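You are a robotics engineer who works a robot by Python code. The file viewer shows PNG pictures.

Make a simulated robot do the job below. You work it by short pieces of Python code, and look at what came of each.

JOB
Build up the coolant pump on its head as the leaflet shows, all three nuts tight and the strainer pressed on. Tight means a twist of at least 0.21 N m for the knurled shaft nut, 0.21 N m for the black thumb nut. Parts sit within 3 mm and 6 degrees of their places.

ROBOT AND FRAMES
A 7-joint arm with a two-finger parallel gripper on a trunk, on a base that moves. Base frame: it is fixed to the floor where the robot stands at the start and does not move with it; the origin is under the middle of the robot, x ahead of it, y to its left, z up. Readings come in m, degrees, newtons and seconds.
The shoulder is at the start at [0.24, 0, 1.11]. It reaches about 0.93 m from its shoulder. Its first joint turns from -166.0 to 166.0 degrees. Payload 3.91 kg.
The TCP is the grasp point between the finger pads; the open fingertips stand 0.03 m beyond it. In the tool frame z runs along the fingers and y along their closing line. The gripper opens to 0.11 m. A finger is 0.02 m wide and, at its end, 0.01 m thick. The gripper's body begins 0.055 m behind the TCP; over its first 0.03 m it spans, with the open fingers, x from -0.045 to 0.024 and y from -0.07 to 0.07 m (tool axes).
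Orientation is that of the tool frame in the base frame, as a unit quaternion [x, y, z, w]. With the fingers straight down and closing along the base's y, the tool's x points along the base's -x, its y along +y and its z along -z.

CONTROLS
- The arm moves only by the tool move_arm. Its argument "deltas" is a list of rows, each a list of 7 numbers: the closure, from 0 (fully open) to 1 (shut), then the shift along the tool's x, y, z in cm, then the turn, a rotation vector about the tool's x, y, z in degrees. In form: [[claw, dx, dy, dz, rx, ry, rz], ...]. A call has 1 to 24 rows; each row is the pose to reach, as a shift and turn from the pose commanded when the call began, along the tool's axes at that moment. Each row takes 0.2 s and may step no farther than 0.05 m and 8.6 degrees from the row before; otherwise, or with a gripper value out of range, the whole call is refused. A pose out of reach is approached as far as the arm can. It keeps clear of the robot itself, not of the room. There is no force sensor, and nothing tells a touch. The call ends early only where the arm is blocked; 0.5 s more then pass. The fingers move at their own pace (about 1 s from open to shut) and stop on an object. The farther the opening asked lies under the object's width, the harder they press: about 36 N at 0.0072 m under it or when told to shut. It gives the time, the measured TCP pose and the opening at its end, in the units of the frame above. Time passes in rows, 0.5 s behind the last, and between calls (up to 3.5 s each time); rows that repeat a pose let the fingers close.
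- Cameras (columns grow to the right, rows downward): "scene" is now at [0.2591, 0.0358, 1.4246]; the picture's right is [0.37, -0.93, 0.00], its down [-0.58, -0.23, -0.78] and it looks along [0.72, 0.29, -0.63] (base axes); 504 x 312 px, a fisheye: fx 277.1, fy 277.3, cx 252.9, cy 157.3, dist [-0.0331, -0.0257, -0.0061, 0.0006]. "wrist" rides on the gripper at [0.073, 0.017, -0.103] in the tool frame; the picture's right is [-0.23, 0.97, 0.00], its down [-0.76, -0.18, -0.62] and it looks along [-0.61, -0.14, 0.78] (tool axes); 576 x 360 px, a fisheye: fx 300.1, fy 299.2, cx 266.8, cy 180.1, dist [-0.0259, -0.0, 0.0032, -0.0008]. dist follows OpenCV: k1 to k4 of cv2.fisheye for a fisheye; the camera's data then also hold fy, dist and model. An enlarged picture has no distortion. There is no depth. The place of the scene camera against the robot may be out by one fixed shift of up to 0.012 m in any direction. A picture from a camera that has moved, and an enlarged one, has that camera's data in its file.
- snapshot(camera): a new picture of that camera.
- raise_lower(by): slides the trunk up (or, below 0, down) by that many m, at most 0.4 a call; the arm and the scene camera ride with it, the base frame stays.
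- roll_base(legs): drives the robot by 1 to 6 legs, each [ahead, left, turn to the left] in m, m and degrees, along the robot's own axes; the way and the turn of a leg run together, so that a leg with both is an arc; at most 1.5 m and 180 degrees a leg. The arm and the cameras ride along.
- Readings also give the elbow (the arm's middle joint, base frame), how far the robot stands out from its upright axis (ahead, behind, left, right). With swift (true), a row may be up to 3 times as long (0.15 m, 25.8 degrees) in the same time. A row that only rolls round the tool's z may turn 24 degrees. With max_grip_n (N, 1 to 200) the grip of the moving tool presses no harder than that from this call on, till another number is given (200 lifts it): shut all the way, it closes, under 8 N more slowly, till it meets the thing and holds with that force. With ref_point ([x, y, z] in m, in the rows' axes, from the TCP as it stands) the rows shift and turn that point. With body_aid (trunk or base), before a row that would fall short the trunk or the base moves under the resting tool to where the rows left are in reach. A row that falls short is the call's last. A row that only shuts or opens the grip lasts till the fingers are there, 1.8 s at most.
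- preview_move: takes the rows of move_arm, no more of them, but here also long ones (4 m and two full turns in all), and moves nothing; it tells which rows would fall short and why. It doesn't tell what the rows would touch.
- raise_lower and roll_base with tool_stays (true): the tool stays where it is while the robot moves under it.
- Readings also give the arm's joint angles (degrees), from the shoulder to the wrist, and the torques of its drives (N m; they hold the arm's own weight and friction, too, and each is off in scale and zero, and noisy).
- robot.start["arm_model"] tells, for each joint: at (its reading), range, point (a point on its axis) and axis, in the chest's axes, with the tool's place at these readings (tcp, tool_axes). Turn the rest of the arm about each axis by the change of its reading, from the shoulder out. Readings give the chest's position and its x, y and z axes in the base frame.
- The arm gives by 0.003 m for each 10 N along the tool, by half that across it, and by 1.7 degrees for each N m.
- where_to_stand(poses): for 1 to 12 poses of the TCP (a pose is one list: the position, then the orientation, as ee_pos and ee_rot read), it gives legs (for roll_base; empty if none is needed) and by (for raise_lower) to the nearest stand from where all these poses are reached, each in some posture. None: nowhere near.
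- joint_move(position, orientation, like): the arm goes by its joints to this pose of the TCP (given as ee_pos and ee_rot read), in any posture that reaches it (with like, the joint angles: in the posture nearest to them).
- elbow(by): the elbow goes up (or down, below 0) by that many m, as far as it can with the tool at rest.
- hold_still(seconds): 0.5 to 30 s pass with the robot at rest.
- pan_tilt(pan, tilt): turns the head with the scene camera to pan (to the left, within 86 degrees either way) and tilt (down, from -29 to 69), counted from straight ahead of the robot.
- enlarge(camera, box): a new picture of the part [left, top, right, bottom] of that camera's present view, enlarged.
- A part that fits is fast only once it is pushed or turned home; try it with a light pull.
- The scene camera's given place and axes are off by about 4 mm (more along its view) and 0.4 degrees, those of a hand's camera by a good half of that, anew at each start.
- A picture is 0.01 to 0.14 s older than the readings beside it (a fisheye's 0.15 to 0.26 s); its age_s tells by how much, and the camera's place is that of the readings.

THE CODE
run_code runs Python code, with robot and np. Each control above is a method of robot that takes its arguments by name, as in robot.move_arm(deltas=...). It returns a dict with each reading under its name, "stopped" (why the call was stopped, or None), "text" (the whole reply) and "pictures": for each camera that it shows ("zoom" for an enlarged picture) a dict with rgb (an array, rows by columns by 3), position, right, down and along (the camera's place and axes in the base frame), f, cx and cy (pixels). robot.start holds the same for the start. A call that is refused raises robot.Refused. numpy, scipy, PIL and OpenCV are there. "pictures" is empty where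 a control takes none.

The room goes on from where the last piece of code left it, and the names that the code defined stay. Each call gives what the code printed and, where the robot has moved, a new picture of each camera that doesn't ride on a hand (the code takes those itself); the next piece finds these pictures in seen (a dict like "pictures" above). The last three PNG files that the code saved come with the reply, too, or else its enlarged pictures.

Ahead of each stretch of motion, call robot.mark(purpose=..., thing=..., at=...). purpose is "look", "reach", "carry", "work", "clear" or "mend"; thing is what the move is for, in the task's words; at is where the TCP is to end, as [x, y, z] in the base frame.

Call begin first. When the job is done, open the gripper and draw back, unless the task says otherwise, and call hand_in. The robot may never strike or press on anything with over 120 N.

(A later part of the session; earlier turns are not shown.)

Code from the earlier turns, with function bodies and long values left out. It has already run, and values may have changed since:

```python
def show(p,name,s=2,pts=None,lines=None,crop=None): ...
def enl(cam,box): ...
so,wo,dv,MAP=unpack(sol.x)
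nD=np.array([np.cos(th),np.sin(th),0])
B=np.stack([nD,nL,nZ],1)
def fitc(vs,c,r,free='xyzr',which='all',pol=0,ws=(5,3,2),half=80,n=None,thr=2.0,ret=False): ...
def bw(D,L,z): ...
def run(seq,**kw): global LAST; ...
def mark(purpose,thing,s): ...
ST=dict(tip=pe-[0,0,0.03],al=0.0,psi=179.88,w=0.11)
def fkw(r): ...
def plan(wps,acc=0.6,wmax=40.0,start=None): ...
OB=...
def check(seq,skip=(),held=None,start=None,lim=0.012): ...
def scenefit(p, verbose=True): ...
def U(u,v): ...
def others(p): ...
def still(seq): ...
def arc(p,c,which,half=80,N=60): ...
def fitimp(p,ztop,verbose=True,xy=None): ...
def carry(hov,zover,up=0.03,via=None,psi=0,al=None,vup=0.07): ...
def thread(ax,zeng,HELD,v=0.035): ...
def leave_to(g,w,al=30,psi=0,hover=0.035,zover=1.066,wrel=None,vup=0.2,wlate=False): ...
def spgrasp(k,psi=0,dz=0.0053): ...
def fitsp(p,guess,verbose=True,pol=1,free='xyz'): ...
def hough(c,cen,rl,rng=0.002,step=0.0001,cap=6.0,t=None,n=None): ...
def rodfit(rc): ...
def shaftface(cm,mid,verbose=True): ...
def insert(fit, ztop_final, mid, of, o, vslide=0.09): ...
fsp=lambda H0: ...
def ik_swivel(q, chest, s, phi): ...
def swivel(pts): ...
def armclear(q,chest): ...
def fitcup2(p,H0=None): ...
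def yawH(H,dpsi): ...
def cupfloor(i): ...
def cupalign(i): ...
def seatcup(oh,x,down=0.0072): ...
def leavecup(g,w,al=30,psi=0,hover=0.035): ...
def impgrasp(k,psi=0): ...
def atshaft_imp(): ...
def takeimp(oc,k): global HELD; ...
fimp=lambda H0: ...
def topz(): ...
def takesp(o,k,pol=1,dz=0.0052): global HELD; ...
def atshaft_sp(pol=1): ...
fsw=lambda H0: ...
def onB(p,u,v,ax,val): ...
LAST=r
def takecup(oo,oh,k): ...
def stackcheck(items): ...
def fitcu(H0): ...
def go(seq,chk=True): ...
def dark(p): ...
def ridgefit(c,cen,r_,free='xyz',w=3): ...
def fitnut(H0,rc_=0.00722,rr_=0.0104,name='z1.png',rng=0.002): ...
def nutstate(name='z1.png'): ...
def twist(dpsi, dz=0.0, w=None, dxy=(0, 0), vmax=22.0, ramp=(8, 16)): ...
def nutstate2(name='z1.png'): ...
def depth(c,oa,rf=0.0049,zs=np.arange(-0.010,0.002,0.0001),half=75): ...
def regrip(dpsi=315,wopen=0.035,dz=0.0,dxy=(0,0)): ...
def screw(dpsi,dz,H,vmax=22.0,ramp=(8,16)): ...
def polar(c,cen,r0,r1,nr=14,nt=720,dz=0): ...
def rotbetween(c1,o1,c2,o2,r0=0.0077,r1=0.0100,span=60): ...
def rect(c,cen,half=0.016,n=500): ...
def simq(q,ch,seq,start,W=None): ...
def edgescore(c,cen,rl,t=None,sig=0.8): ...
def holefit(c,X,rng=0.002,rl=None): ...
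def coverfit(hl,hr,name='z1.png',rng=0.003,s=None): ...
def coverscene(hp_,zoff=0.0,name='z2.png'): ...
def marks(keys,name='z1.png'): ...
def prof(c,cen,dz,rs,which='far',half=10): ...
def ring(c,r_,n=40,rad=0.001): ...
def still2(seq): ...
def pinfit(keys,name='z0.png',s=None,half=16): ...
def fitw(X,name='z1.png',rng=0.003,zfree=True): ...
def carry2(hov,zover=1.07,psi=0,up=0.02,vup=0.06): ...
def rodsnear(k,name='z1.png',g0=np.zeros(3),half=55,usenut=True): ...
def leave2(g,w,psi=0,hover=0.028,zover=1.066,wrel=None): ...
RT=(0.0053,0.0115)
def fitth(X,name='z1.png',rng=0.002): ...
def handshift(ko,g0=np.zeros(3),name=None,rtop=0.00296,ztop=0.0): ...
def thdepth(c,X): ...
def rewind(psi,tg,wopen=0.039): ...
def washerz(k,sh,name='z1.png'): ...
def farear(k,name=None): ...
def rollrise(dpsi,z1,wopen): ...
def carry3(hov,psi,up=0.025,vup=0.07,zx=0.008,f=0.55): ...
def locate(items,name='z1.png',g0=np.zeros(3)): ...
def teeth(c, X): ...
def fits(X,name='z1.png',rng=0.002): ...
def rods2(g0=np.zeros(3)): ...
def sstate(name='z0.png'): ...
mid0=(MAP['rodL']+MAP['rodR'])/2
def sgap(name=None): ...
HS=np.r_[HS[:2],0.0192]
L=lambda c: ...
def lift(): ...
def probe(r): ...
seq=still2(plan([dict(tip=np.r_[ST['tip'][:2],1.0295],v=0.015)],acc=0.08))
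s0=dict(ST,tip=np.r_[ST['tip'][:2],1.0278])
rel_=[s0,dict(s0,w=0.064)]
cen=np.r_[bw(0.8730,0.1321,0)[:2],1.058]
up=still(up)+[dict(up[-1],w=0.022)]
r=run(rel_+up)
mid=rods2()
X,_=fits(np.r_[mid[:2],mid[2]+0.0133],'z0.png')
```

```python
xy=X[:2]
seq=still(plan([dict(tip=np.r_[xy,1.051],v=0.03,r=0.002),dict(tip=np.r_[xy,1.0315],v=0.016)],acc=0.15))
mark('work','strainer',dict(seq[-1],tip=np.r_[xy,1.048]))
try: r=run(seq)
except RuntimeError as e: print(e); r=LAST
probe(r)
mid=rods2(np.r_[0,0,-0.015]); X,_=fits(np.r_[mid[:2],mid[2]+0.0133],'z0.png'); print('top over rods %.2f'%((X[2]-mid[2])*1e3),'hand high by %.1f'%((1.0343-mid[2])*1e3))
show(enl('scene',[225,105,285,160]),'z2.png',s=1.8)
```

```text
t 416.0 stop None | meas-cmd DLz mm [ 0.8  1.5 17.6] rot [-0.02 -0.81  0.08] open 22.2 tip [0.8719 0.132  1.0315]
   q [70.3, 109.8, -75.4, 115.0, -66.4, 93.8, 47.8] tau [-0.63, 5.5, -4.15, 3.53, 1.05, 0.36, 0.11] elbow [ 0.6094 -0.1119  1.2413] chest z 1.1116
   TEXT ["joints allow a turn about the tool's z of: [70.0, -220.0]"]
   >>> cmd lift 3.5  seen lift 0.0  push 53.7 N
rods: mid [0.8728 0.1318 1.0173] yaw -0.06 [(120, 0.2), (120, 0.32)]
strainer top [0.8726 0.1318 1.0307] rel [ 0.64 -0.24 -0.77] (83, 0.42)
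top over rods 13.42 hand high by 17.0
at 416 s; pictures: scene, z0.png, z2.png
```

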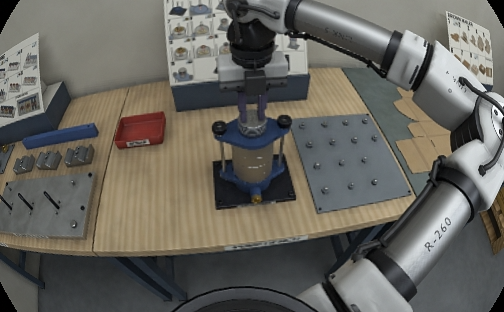

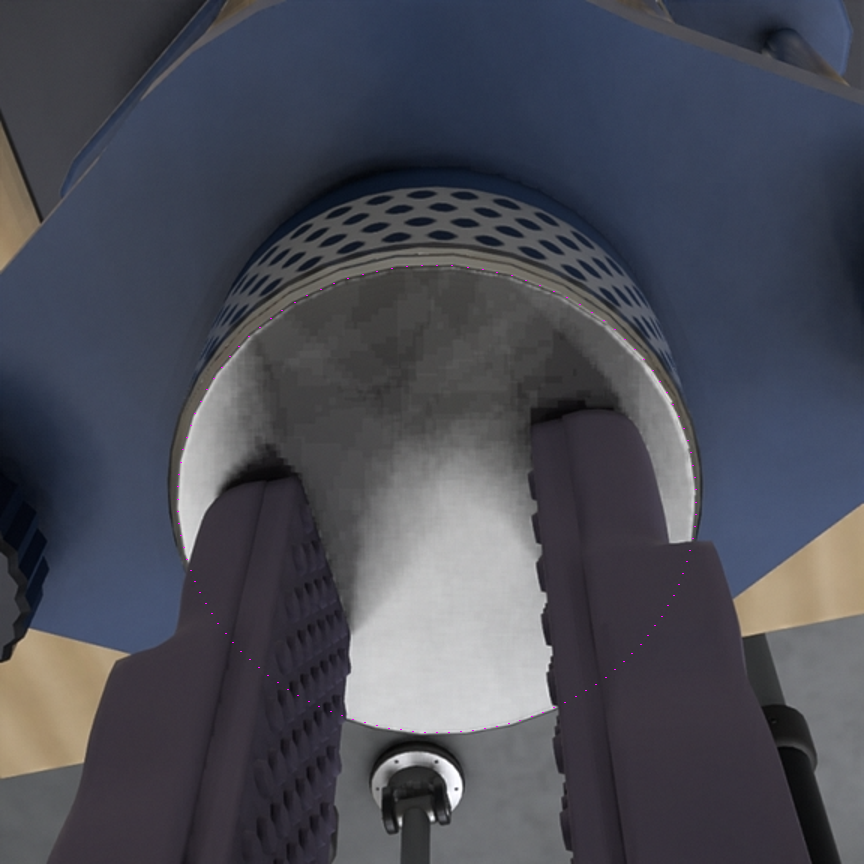

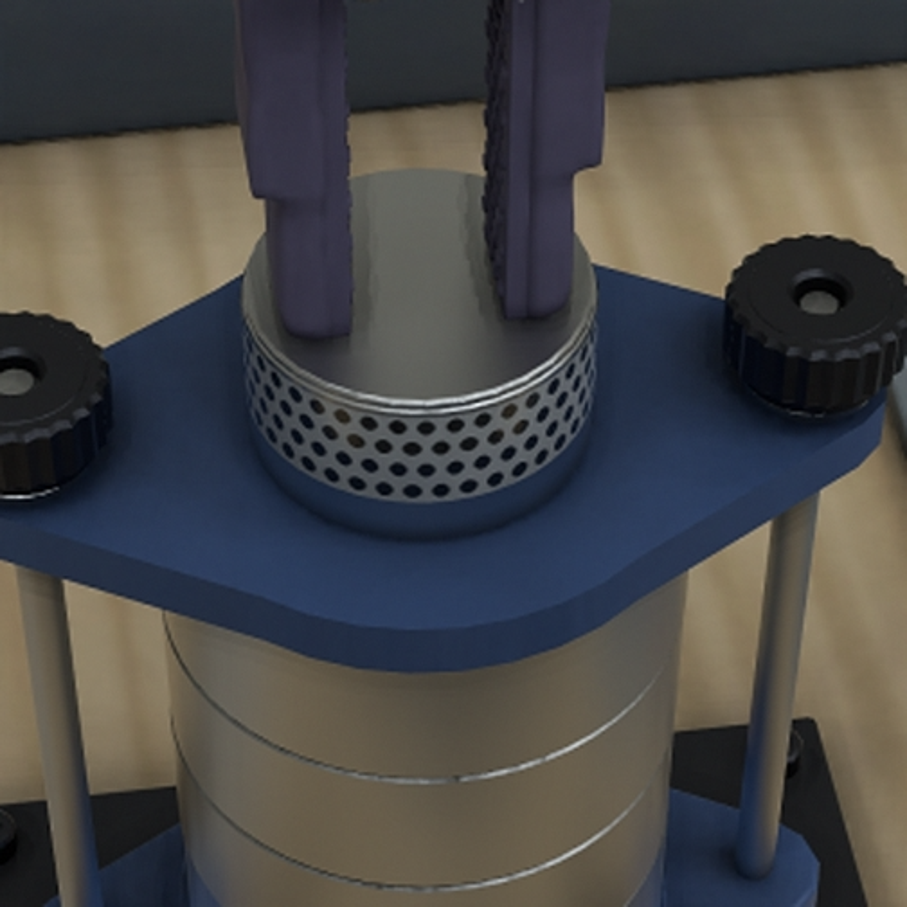

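```python
xy=bw(0.8724,0.1320,0)[:2]
up=plan([dict(tip=np.r_[xy,1.0555],v=0.06)],acc=0.3); up=still(up)+[dict(up[-1],w=0.063)]
dn=plan([dict(tip=np.r_[xy,1.033],v=0.06)],acc=0.3,start=up[-1]); dn=still(dn)
mark('reach','strainer',dn[-1])
r=run(up+dn)
mid=rods2(); X,_=fits(np.r_[mid[:2],mid[2]+0.0133],'z0.png'); print('top over rods %.2f'%((X[2]-mid[2])*1e3))
e=X-ST['tip']; assert np.hypot(*e[:2])<0.0015
mark('work','strainer',dict(ST,tip=ST['tip']+[0,0,0.007]))
r=run([dict(ST,w=0.0)],max_grip_n=3); probe(r)
```

```text
t 418.4 stop None | meas-cmd DLz mm [ 1.4 -0.2 -0.4] rot [-0.11  0.02  0.08] open 63.0 tip [0.8724 0.132  1.033 ]
   q [70.2, 109.1, -77.1, 115.7, -67.3, 92.9, 48.0] tau [-0.28, 12.95, 9.45, -3.04, -0.2, -0.05, 0.12] elbow [ 0.611  -0.1135  1.2393] chest z 1.1112
   TEXT ["joints allow a turn about the tool's z of: [70.0, -220.0]"]
rods: mid [0.8725 0.1319 1.0331] yaw -0.11 [(120, 0.18), (120, 0.27)]
strainer top [0.872  0.1321 1.0461] rel [-0.36  0.11 13.13] (116, 0.29)
top over rods 13.05
t 420.4 stop None | meas-cmd DLz mm [ 1.5 -0.  -0.1] rot [0.  0.  0.2] open 54.4 tip [0.8724 0.132  1.033 ]
   q [70.2, 109.1, -77.0, 115.7, -67.2, 92.9, 47.9] tau [0.12, 13.05, 9.51, -3.52, -0.16, 0.04, 0.14] elbow [ 0.611  -0.1135  1.2393] chest z 1.1112
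   TEXT ["joints allow a turn about the tool's z of: [70.0, -220.0]"]
   >>> cmd lift 5.0  seen lift -0.1  push 0.0 N
at 420 s; pictures: scene, z0.png
```

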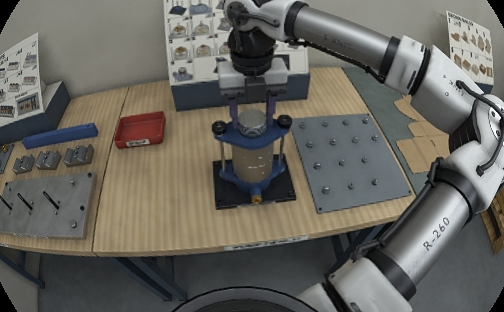

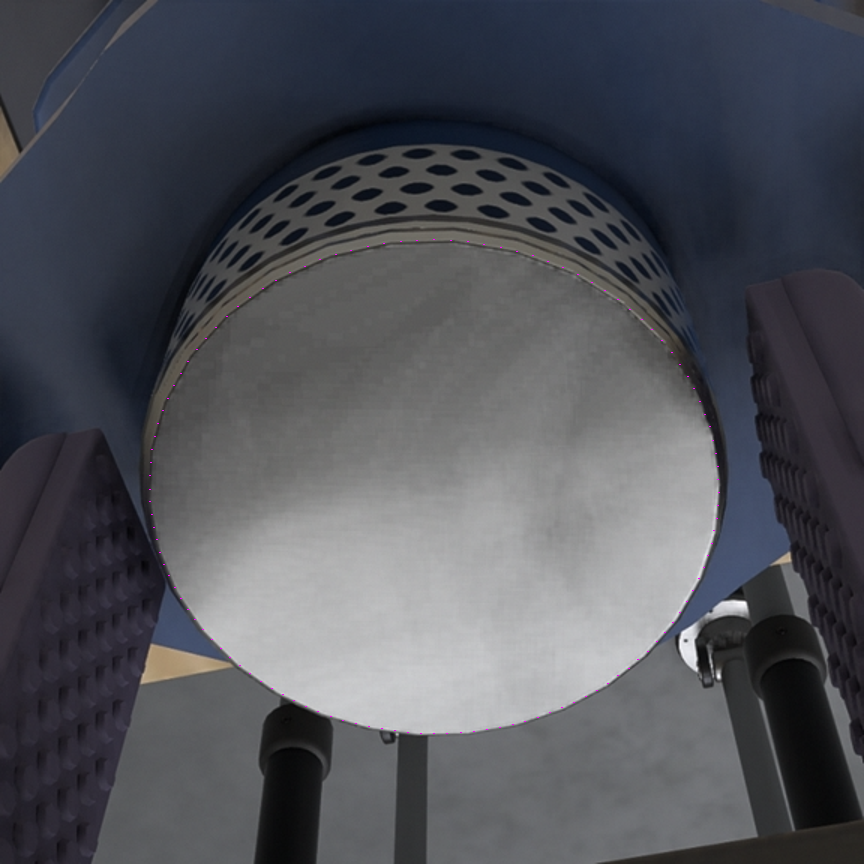

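```python
seq=still2(plan([dict(tip=ST['tip']+[0,0,0.0065],v=0.010)],acc=0.08))
r=run(seq); probe(r)
mid=rods2(); X,_=fits(np.r_[mid[:2],mid[2]+0.0133],'z0.png',rng=0.003); print('top over rods %.2f'%((X[2]-mid[2])*1e3),'hand high by %.1f'%((1.0343-mid[2])*1e3))
show(enl('scene',[225,105,285,160]),'z2.png',s=1.8)
```

```text
t 421.7 stop None | meas-cmd DLz mm [ 0.3 -0.1 -0.4] rot [0.   0.   0.08] open 54.4 tip [0.8724 0.132  1.0395]
   q [70.3, 109.5, -76.4, 115.3, -66.6, 93.4, 47.8] tau [-0.44, 13.62, 9.55, -3.46, -0.14, 0.09, 0.15] elbow [ 0.6112 -0.1131  1.2409] chest z 1.1112
   TEXT ["joints allow a turn about the tool's z of: [60.0, -220.0]"]
   >>> cmd lift 11.5  seen lift 3.5  push -0.8 N
rods: mid [0.8726 0.1321 1.0354] yaw -0.14 [(120, 0.56), (119, 0.58)]
strainer top [0.8717 0.1321 1.0527] rel [-0.71  0.11 13.2 ] (114, 0.28)
top over rods 17.29 hand high by -1.1
at 422 s; pictures: scene, z0.png, z2.png
```

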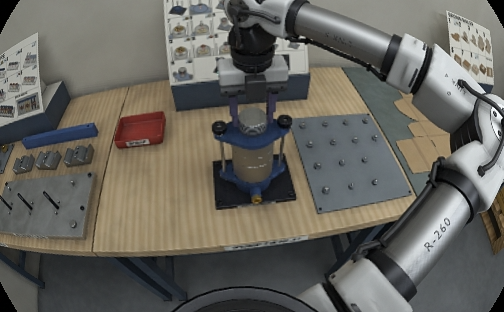

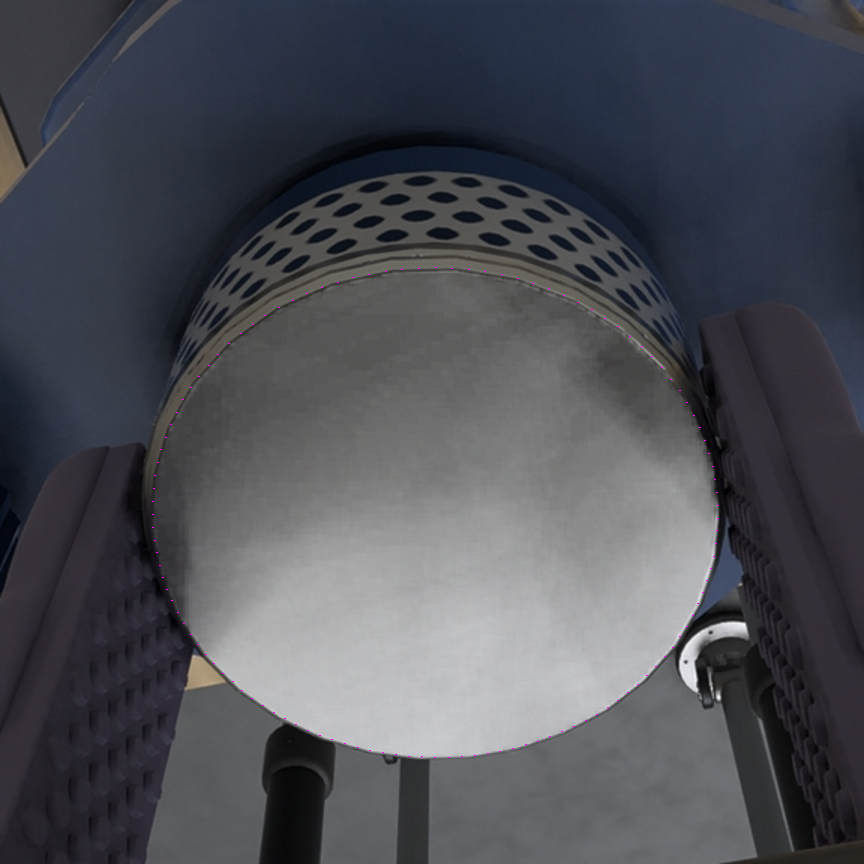

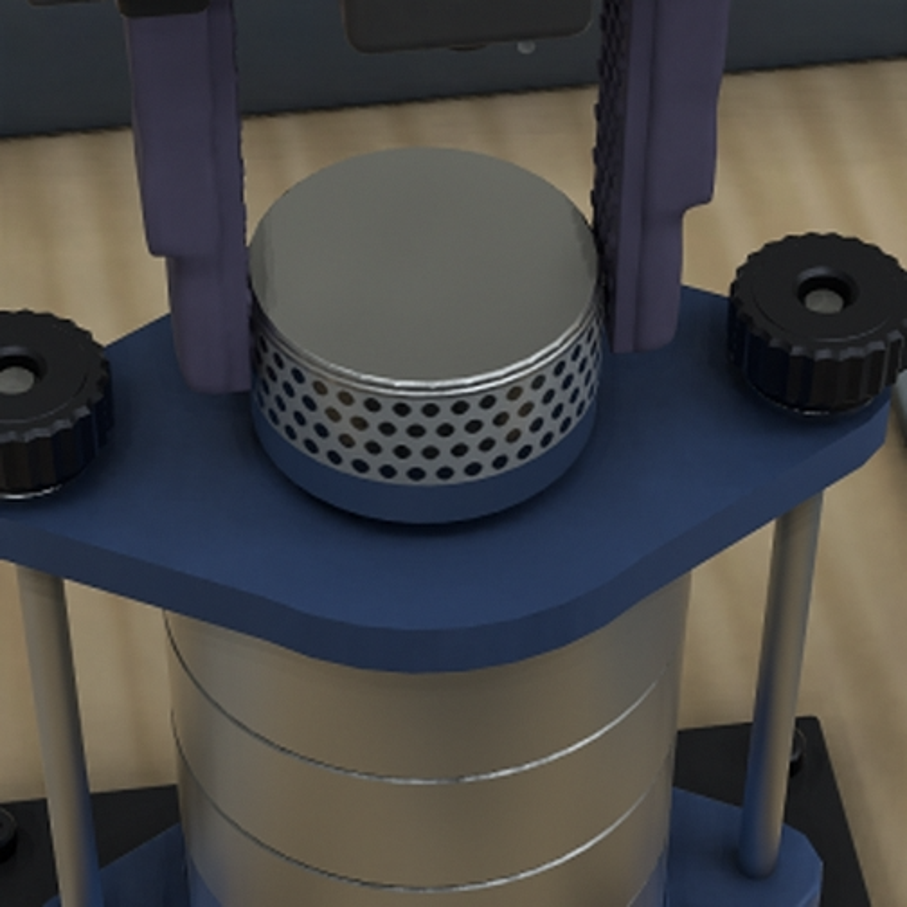

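```python
r=run([dict(ST,w=0.0)],max_grip_n=200)
ZS=None
def probe2(r):
    t=r['joint torques']; F=-((t[1]-13.2)*0.48+(t[2]-9.5)*0.86-(t[3]+3.4)*0.4)/(0.48**2+0.86**2+0.4**2)/0.3
    mid=rods2(np.r_[0,0,0.0]); X,c=fits(ST['tip']+HS,None,rng=0.002)
    print('   >>> cmd %.4f  lift(wrist) %.1f  lift(scene) %.1f  push %.1f N  J5 %.2f J6 %.2f  off'%(ST['tip'][2],(X[2]-mid[2])*1e3-13.2,lift(),F,t[4],t[5]),(B.T@(X-mid)*1e3)[:2].round(2))
    return F,(X[2]-mid[2])*1e3-13.2
import io,contextlib
def quiet(f,*a,**k):
    b=io.StringIO()
    with contextlib.redirect_stdout(b): o=f(*a,**k)
    print('\n'.join(l for l in b.getvalue().split('\n') if '>>>' in l or 'stopped' in l),end='\n' if '>>>' in b.getvalue() else ''); return o
HS=X-ST['tip']
quiet(probe2,r)
mark('mend','strainer',dict(ST,tip=ST['tip']+[0,0,0.009]))
for i in range(6):
    r=quiet(run,still2([dict(ST,tip=ST['tip']+[0,0,0.0015])])); F,l=quiet(probe2,r)
```

```text
t 422.4 stop None | meas-cmd DLz mm [ 0.4 -0.2 -0.6] rot [-0.11  0.02  0.08] open 53.8 tip [0.8724 0.132  1.0395]
   q [70.3, 109.5, -76.4, 115.3, -66.6, 93.4, 47.8] tau [-0.11, 13.13, 9.43, -3.32, -0.19, -0.04, 0.16] elbow [ 0.6112 -0.1131  1.2409] chest z 1.1112
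   TEXT ["joints allow a turn about the tool's z of: [60.0, -220.0]"]
   >>> cmd 1.0395  lift(wrist) 4.4  lift(scene) 4.2  push 0.4 N  J5 -0.19 J6 -0.04  off [-0.85 -0.03]
   >>> cmd 1.0410  lift(wrist) 5.0  lift(scene) 4.6  push 0.1 N  J5 0.28 J6 0.40  off [-1.02  0.14]
   >>> cmd 1.0425  lift(wrist) 6.8  lift(scene) 6.4  push -0.1 N  J5 -0.08 J6 0.08  off [-0.95  0.17]
   >>> cmd 1.0440  lift(wrist) 8.8  lift(scene) 8.2  push -0.9 N  J5 -0.21 J6 -0.08  off [-0.96  1.3 ]
   >>> cmd 1.0455  lift(wrist) 10.7  lift(scene) 10.3  push -0.8 N  J5 -0.18 J6 -0.02  off [-1.06  0.12]
   >>> cmd 1.0470  lift(wrist) 11.5  lift(scene) 11.2  push 0.1 N  J5 -0.13 J6 0.01  off [-0.99  0.16]
   >>> cmd 1.0485  lift(wrist) 13.4  lift(scene) 13.9  push 0.2 N  J5 -0.22 J6 -0.02  off [0.02 0.  ]
at 427 s; pictures: scene, 1034_zoom.png, 1036_zoom.png, 1037_zoom.png
```

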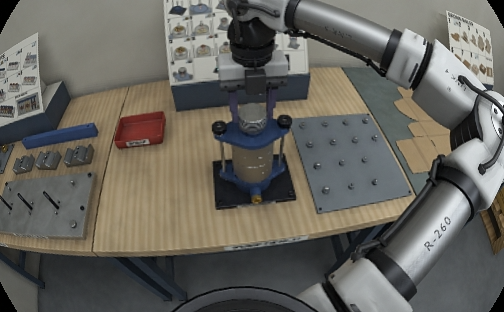

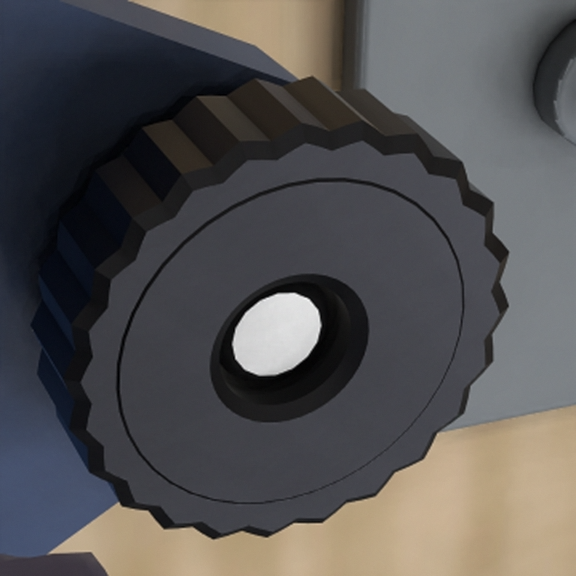

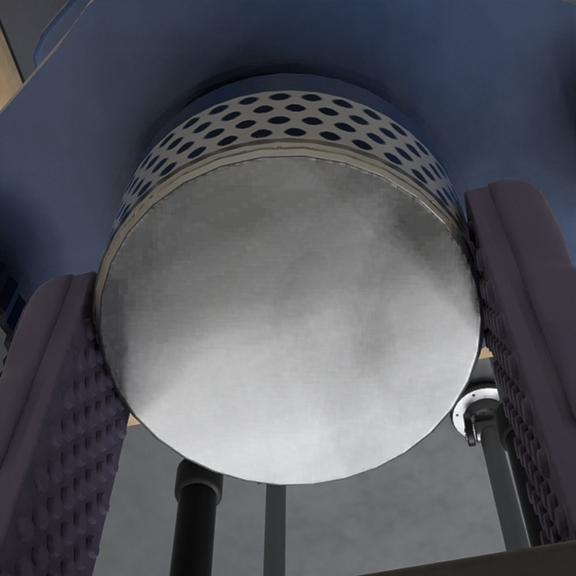

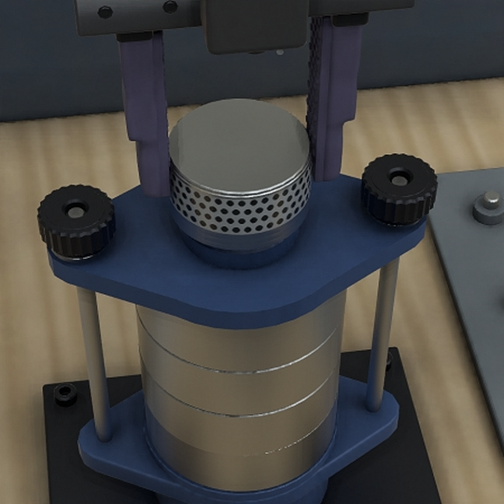

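```python
r=quiet(run,still2([dict(ST,tip=ST['tip']+[0,0,0.0025]),dict(ST,tip=ST['tip']+[0,0,0.005])])); quiet(probe2,r)
mark('mend','strainer',dict(ST,tip=np.r_[ST['tip'][:2],1.034]))
r=quiet(run,still2(plan([dict(tip=np.r_[ST['tip'][:2]+0.0002*nD[:2],1.0435],v=0.02)],acc=0.1))); quiet(probe2,r)
for i in range(7):
    r=quiet(run,still2([dict(ST,tip=ST['tip']-[0,0,0.0015])])); F,l=quiet(probe2,r)
    if l<0.6 and F>1.5: break
show(enl('scene',[225,105,285,160]),'z2.png',s=1.8)
```

```text
>>> cmd 1.0535  lift(wrist) 18.0  lift(scene) 18.6  push 0.6 N  J5 -0.15 J6 -0.01  off [ 0.04 -0.47]
   >>> cmd 1.0435  lift(wrist) 8.9  lift(scene) 9.5  push 0.2 N  J5 -0.09 J6 0.03  off [ 0.05 -0.38]
   >>> cmd 1.0420  lift(wrist) 7.8  lift(scene) 7.6  push 0.8 N  J5 -0.23 J6 -0.01  off [-0.85 -0.22]
   >>> cmd 1.0405  lift(wrist) 6.6  lift(scene) 6.4  push 0.3 N  J5 -0.18 J6 0.04  off [-0.68 -0.21]
   >>> cmd 1.0390  lift(wrist) 4.9  lift(scene) 5.0  push -0.1 N  J5 -0.19 J6 0.00  off [-0.52 -0.25]
   >>> cmd 1.0375  lift(wrist) 3.2  lift(scene) 3.4  push 0.6 N  J5 -0.17 J6 -0.03  off [-0.48 -0.25]
   >>> cmd 1.0360  lift(wrist) 1.9  lift(scene) 1.6  push 2.4 N  J5 0.17 J6 0.38  off [-0.94  0.04]
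   >>> cmd 1.0345  lift(wrist) 0.4  lift(scene) 0.3  push -0.4 N  J5 -0.14 J6 0.06  off [-0.89  0.  ]
   >>> cmd 1.0330  lift(wrist) -0.2  lift(scene) -0.6  push 6.1 N  J5 0.44 J6 0.38  off [-0.89 -0.03]
at 434 s; pictures: scene, z2.png
```

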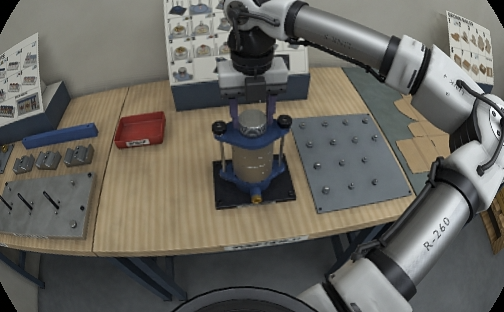

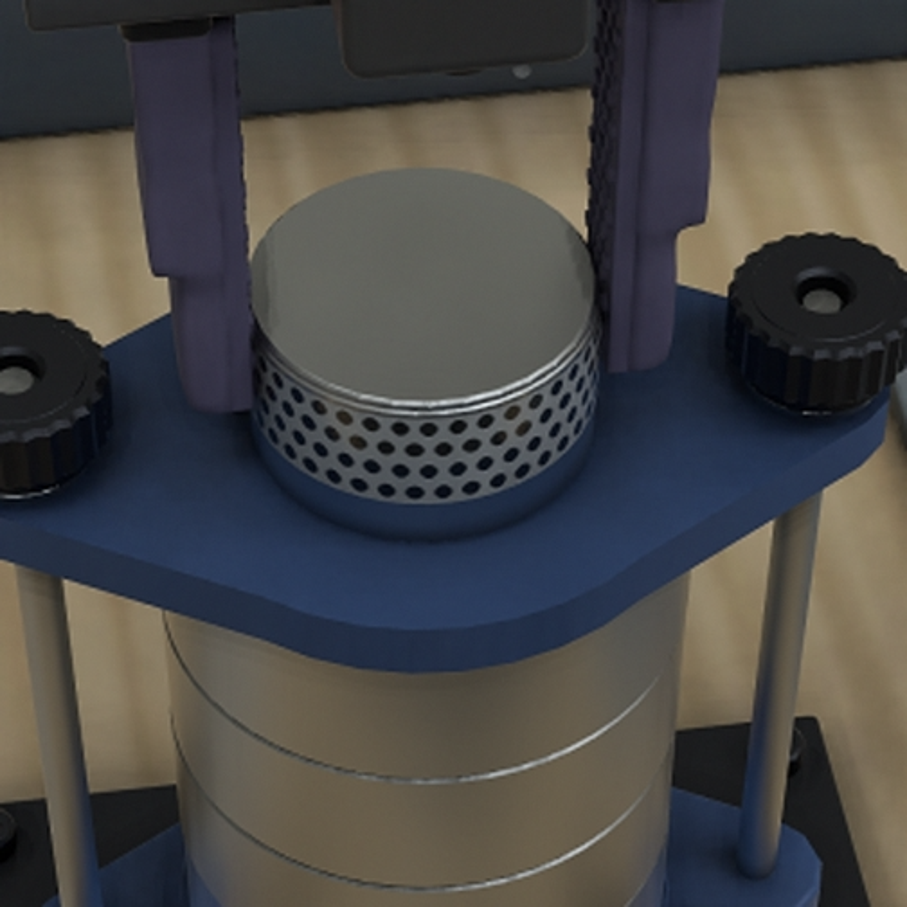

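```python
xy=ST['tip'][:2]+0.0005*nD[:2]
seq=still(plan([dict(tip=np.r_[xy,ST['tip'][2]],v=0.01,r=0.0002),dict(tip=np.r_[xy,1.0268],v=0.012)],acc=0.08)); mark('work','strainer',seq[-1])
r=quiet(run,seq); quiet(probe,r)
mid=rods2(np.r_[0,0,-0.007]); seat=ST['tip'][2]+1.0343-mid[2]; print('seat tip z',seat)
r=quiet(run,still2(plan([dict(tip=np.r_[xy,seat+0.0006],v=0.010)],acc=0.04))); F,l=quiet(probe2,r)
for i in range(3):
    if F<-1.8 or l>0.7: break
    r=quiet(run,still2([dict(ST,tip=ST['tip']+[0,0,0.0005])])); F,l=quiet(probe2,r)
```

```text
>>> cmd lift -1.2  seen lift -0.2  push 20.3 N
rods: mid [0.8729 0.132  1.0271] yaw -0.09 [(120, 0.22), (120, 0.18)]
seat tip z 1.0340140724385856
   >>> cmd 1.0346  lift(wrist) 0.0  lift(scene) -0.2  push 1.4 N  J5 -0.38 J6 0.53  off [-0.35  0.11]
   >>> cmd 1.0351  lift(wrist) -0.0  lift(scene) -0.2  push -0.1 N  J5 -0.18 J6 0.19  off [-0.38  0.1 ]
   >>> cmd 1.0356  lift(wrist) 0.0  lift(scene) -0.2  push -3.3 N  J5 -0.31 J6 -0.01  off [-0.39  0.11]
at 438 s; pictures: scene, 1126_zoom.png, 1128_zoom.png, 1129_zoom.png
```

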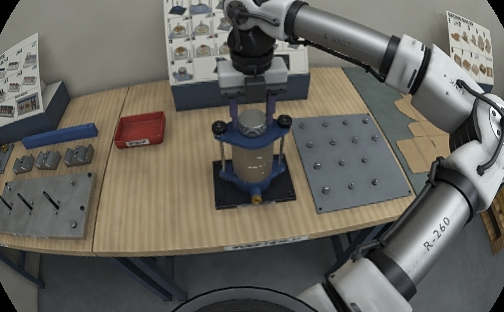

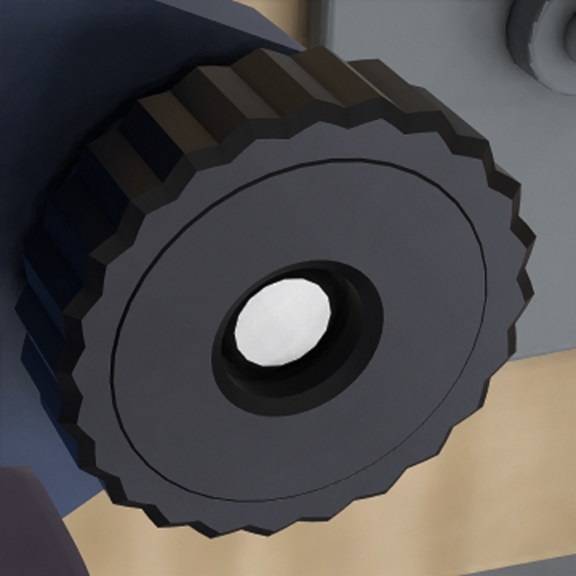

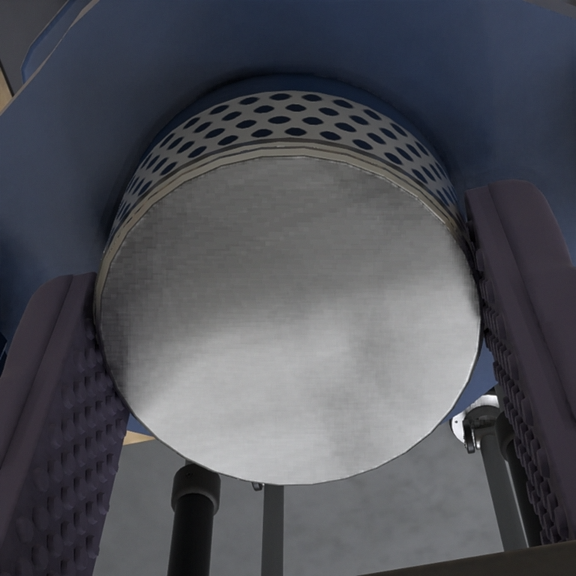

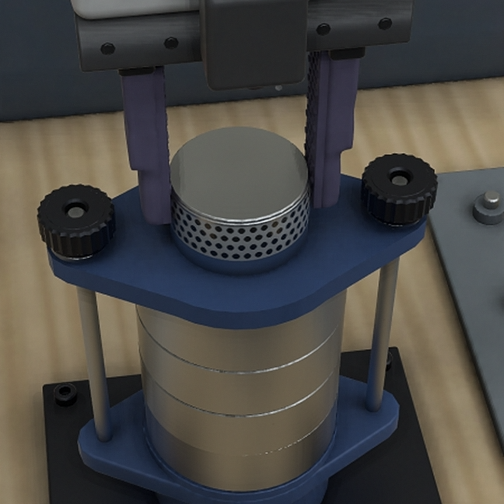

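```python
s0=dict(ST,tip=np.r_[ST['tip'][:2],seat-0.0015])
mark('clear','strainer',dict(ST,tip=np.r_[ST['tip'][:2],1.10]))
r=quiet(run,still([s0])); quiet(probe,r)
r=run([dict(ST,w=0.066)])
t0=ST['tip']; end=bw(0.80,-0.02,1.16)
wps=[dict(tip=np.r_[t0[:2],1.10],v=0.10,r=0.025),dict(tip=end,v=0.18,w=0.11)]
seq=still2(plan(wps,acc=0.4))
for s in seq:
    if s['tip'][2]<1.10: s['w']=0.066
OB['strainer']=np.concatenate([ring([*mid0[:2],1.046],r_,50) for r_ in(0.013,0.0265)])
check(seq,lim=0.02); print([(round(s['w']*1e3),(B.T@s['tip']).round(3).tolist()) for s in seq])
mark('clear','strainer',seq[-1])
r=go(seq)
print('lift',lift())
show(enl('scene',[195,95,315,215]),'z1.png',s=2)
show(enl('scene',[215,105,295,165]),'z2.png',s=2)
```

```text
>>> cmd lift 4.5  seen lift -0.1  push 4.9 N
t 439.0 stop None | meas-cmd DLz mm [2.  0.3 0.1] rot [-0.23  0.04  0.2 ] open 65.6 tip [0.8731 0.132  1.0325]
   q [70.2, 109.2, -77.2, 115.8, -67.3, 92.7, 47.9] tau [0.0, 12.85, 9.16, -3.23, -0.18, -0.09, 0.22] elbow [ 0.6105 -0.1109  1.2388] chest z 1.1116
   TEXT ["joints allow a turn about the tool's z of: [70.0, -220.0]"]
clear(mm,row): {'rodL/tip': (17.2, 1), 'rodR/tip': (17.6, 1), 'cover/tip': (16.5, 1), 'boss/tip': (11.3, 1), 'nutR/tip': (6.4, 1), 'nutL/tip': (6.0, 1), 'strainer/tip': (5.3, 1), 'strainer/finger': (15.8, 1)}
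[(66, [0.873, 0.132, 1.041]), (66, [0.873, 0.132, 1.06]), (66, [0.873, 0.132, 1.079]), (110, [0.869, 0.122, 1.101]), (110, [0.855, 0.095, 1.115]), (110, [0.841, 0.065, 1.126]), (110, [0.827, 0.036, 1.138]), (110, [0.813, 0.007, 1.149]), (110, [0.803, -0.013, 1.157]), (110, [0.8, -0.02, 1.16]), (110, [0.8, -0.02, 1.16]), (110, [0.8, -0.02, 1.16])]
12 every row is in reach
t 441.6 stop None | meas-cmd DLz mm [ 1.2  0.4 -1.2] rot [ 0.02  0.11 -0.05] open 109.8 tip [ 0.8  -0.02  1.16]
   q [91.9, 112.2, -62.0, 106.3, -59.3, 108.1, 24.9] tau [0.23, 13.04, 8.73, -3.47, -0.12, 0.02, 0.21] elbow [ 0.4827 -0.134   1.2633] chest z 1.1125
   TEXT ["joints allow a turn about the tool's z of: [0.0, -200.0]"]
lift -0.2569539083203676
at 442 s; pictures: scene, z1.png, z2.png
```

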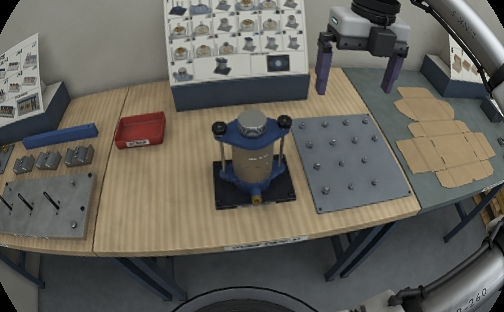

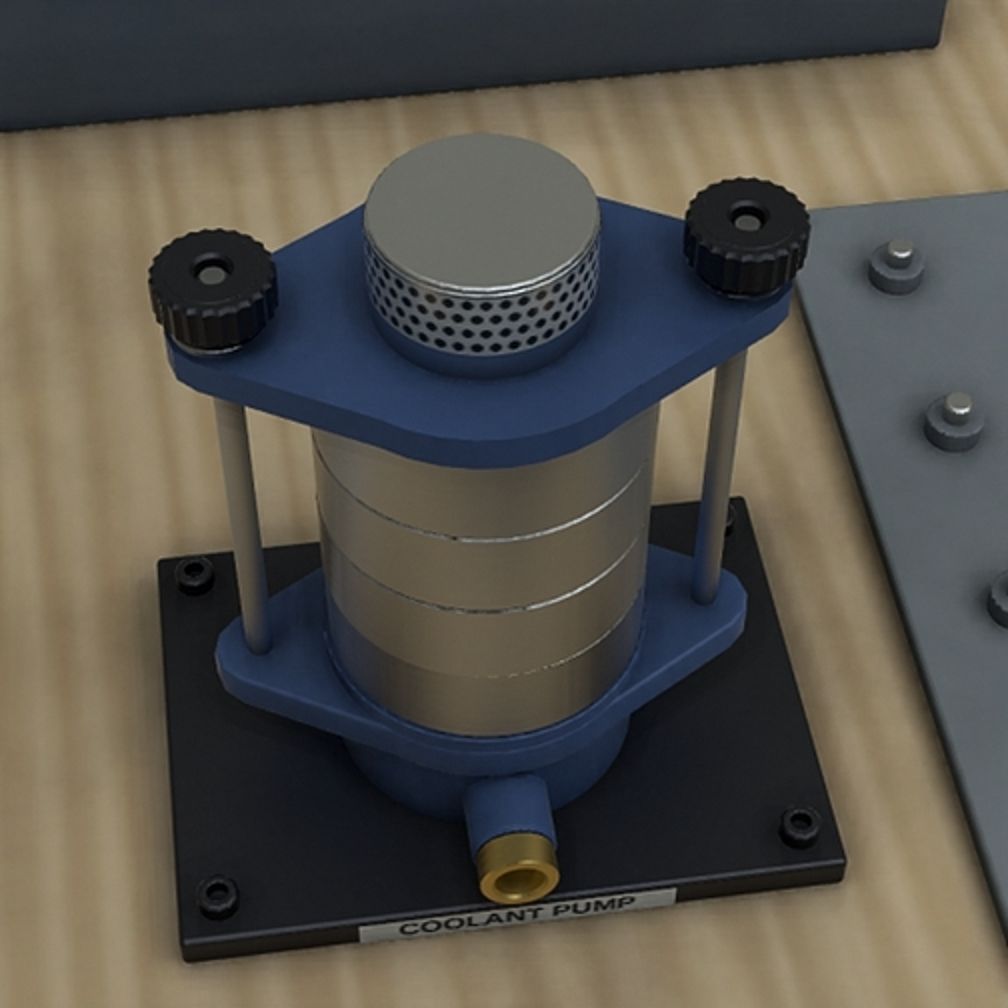

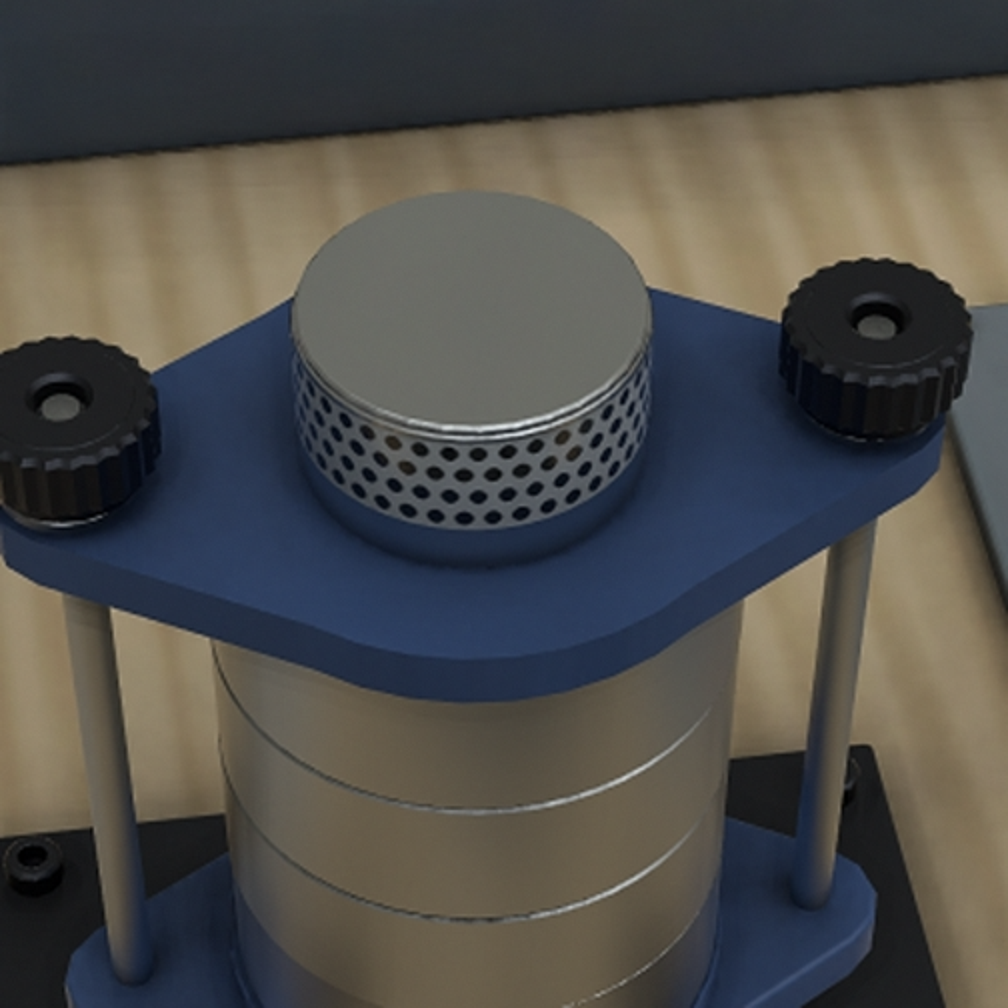

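```python
show(enl('scene',[285,100,425,225]),'z1.png',s=1.8)
show(enl('scene',[90,60,330,240]),'z2.png',s=2)
cs=scenefit(enl('scene',[205,95,305,175]),False)
for k,dz in(('rodL',0.0021),('rodR',0.0025)):
    g,sc=hough(cs,MAP[k]+[0,0,dz],[(RT[0],0)],rng=0.002); o=fitc([cs],g,RT[0],free='xy',pol=0,ws=(2,2)); print(k,'nut against its tightened place (mm)',(B.T@(o[0]-MAP[k]-[0,0,dz])*1e3).round(2))
```

```text
rodL nut against its tightened place (mm) [ 0.21  0.   -0.  ]
rodR nut against its tightened place (mm) [ 0.23 -0.1  -0.  ]
at 442 s; pictures: z1.png, z2.png
```

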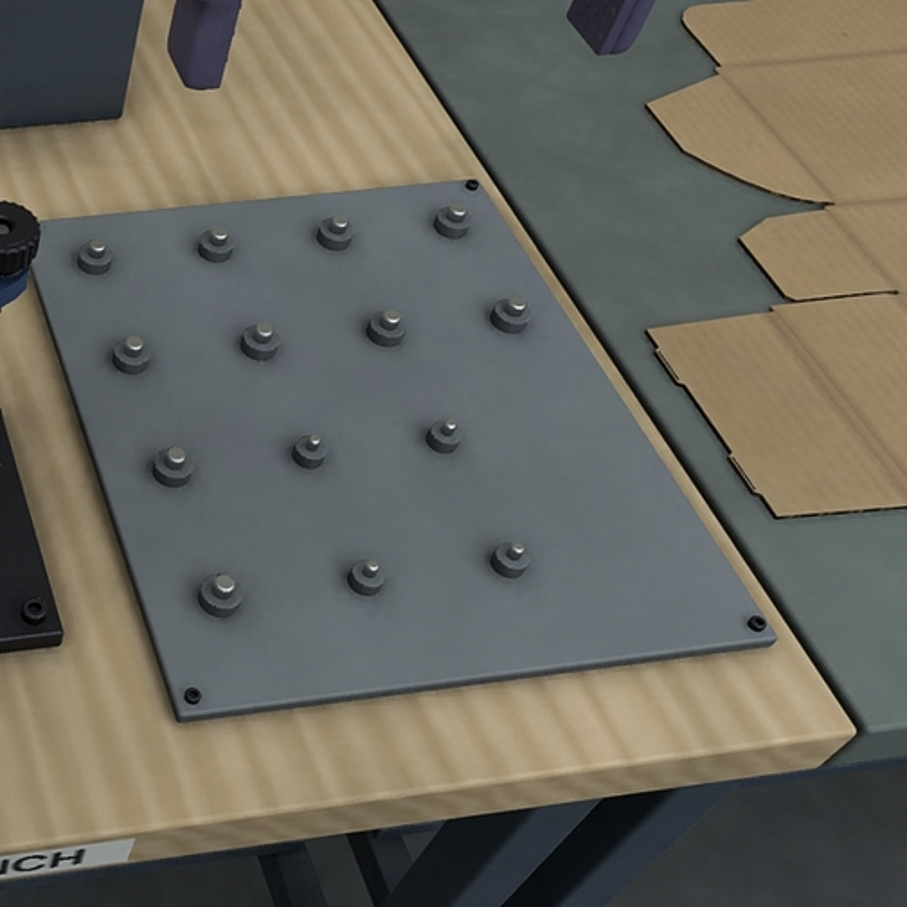

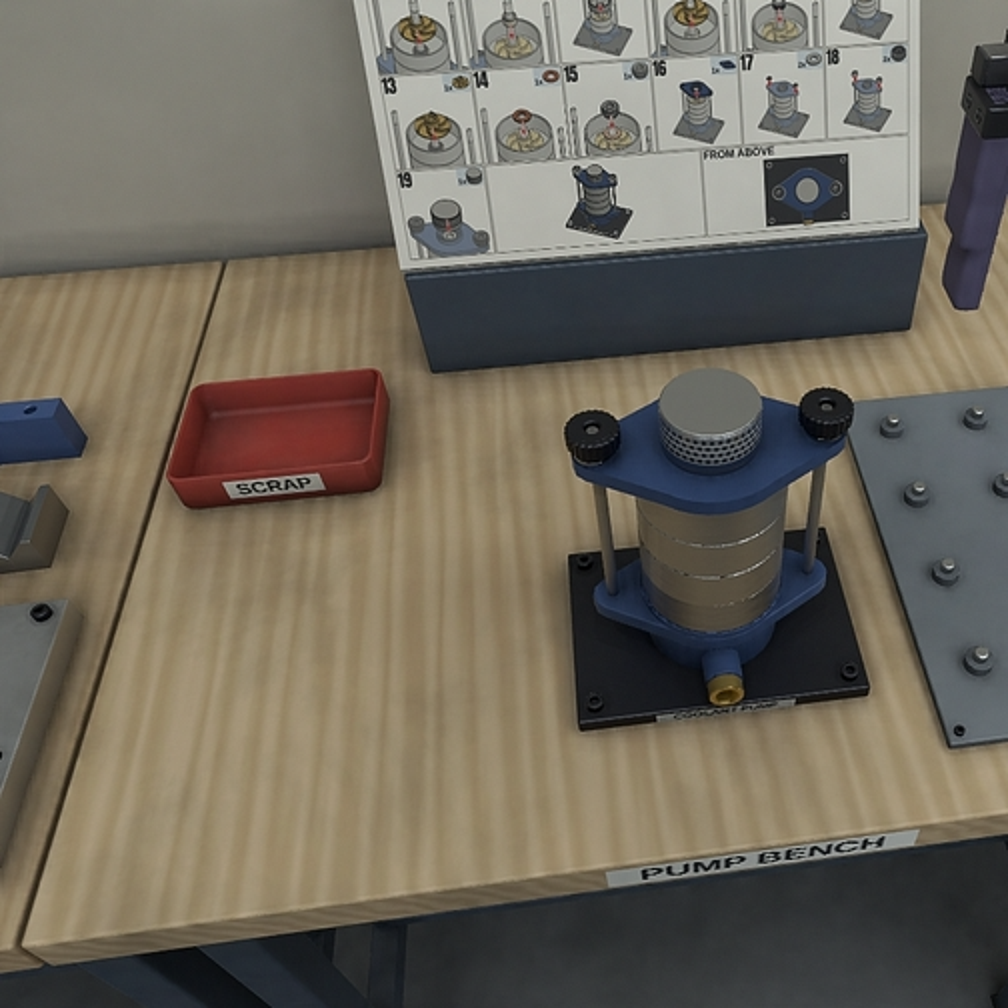

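Request:
hand_in()

```text
Handed in.
```

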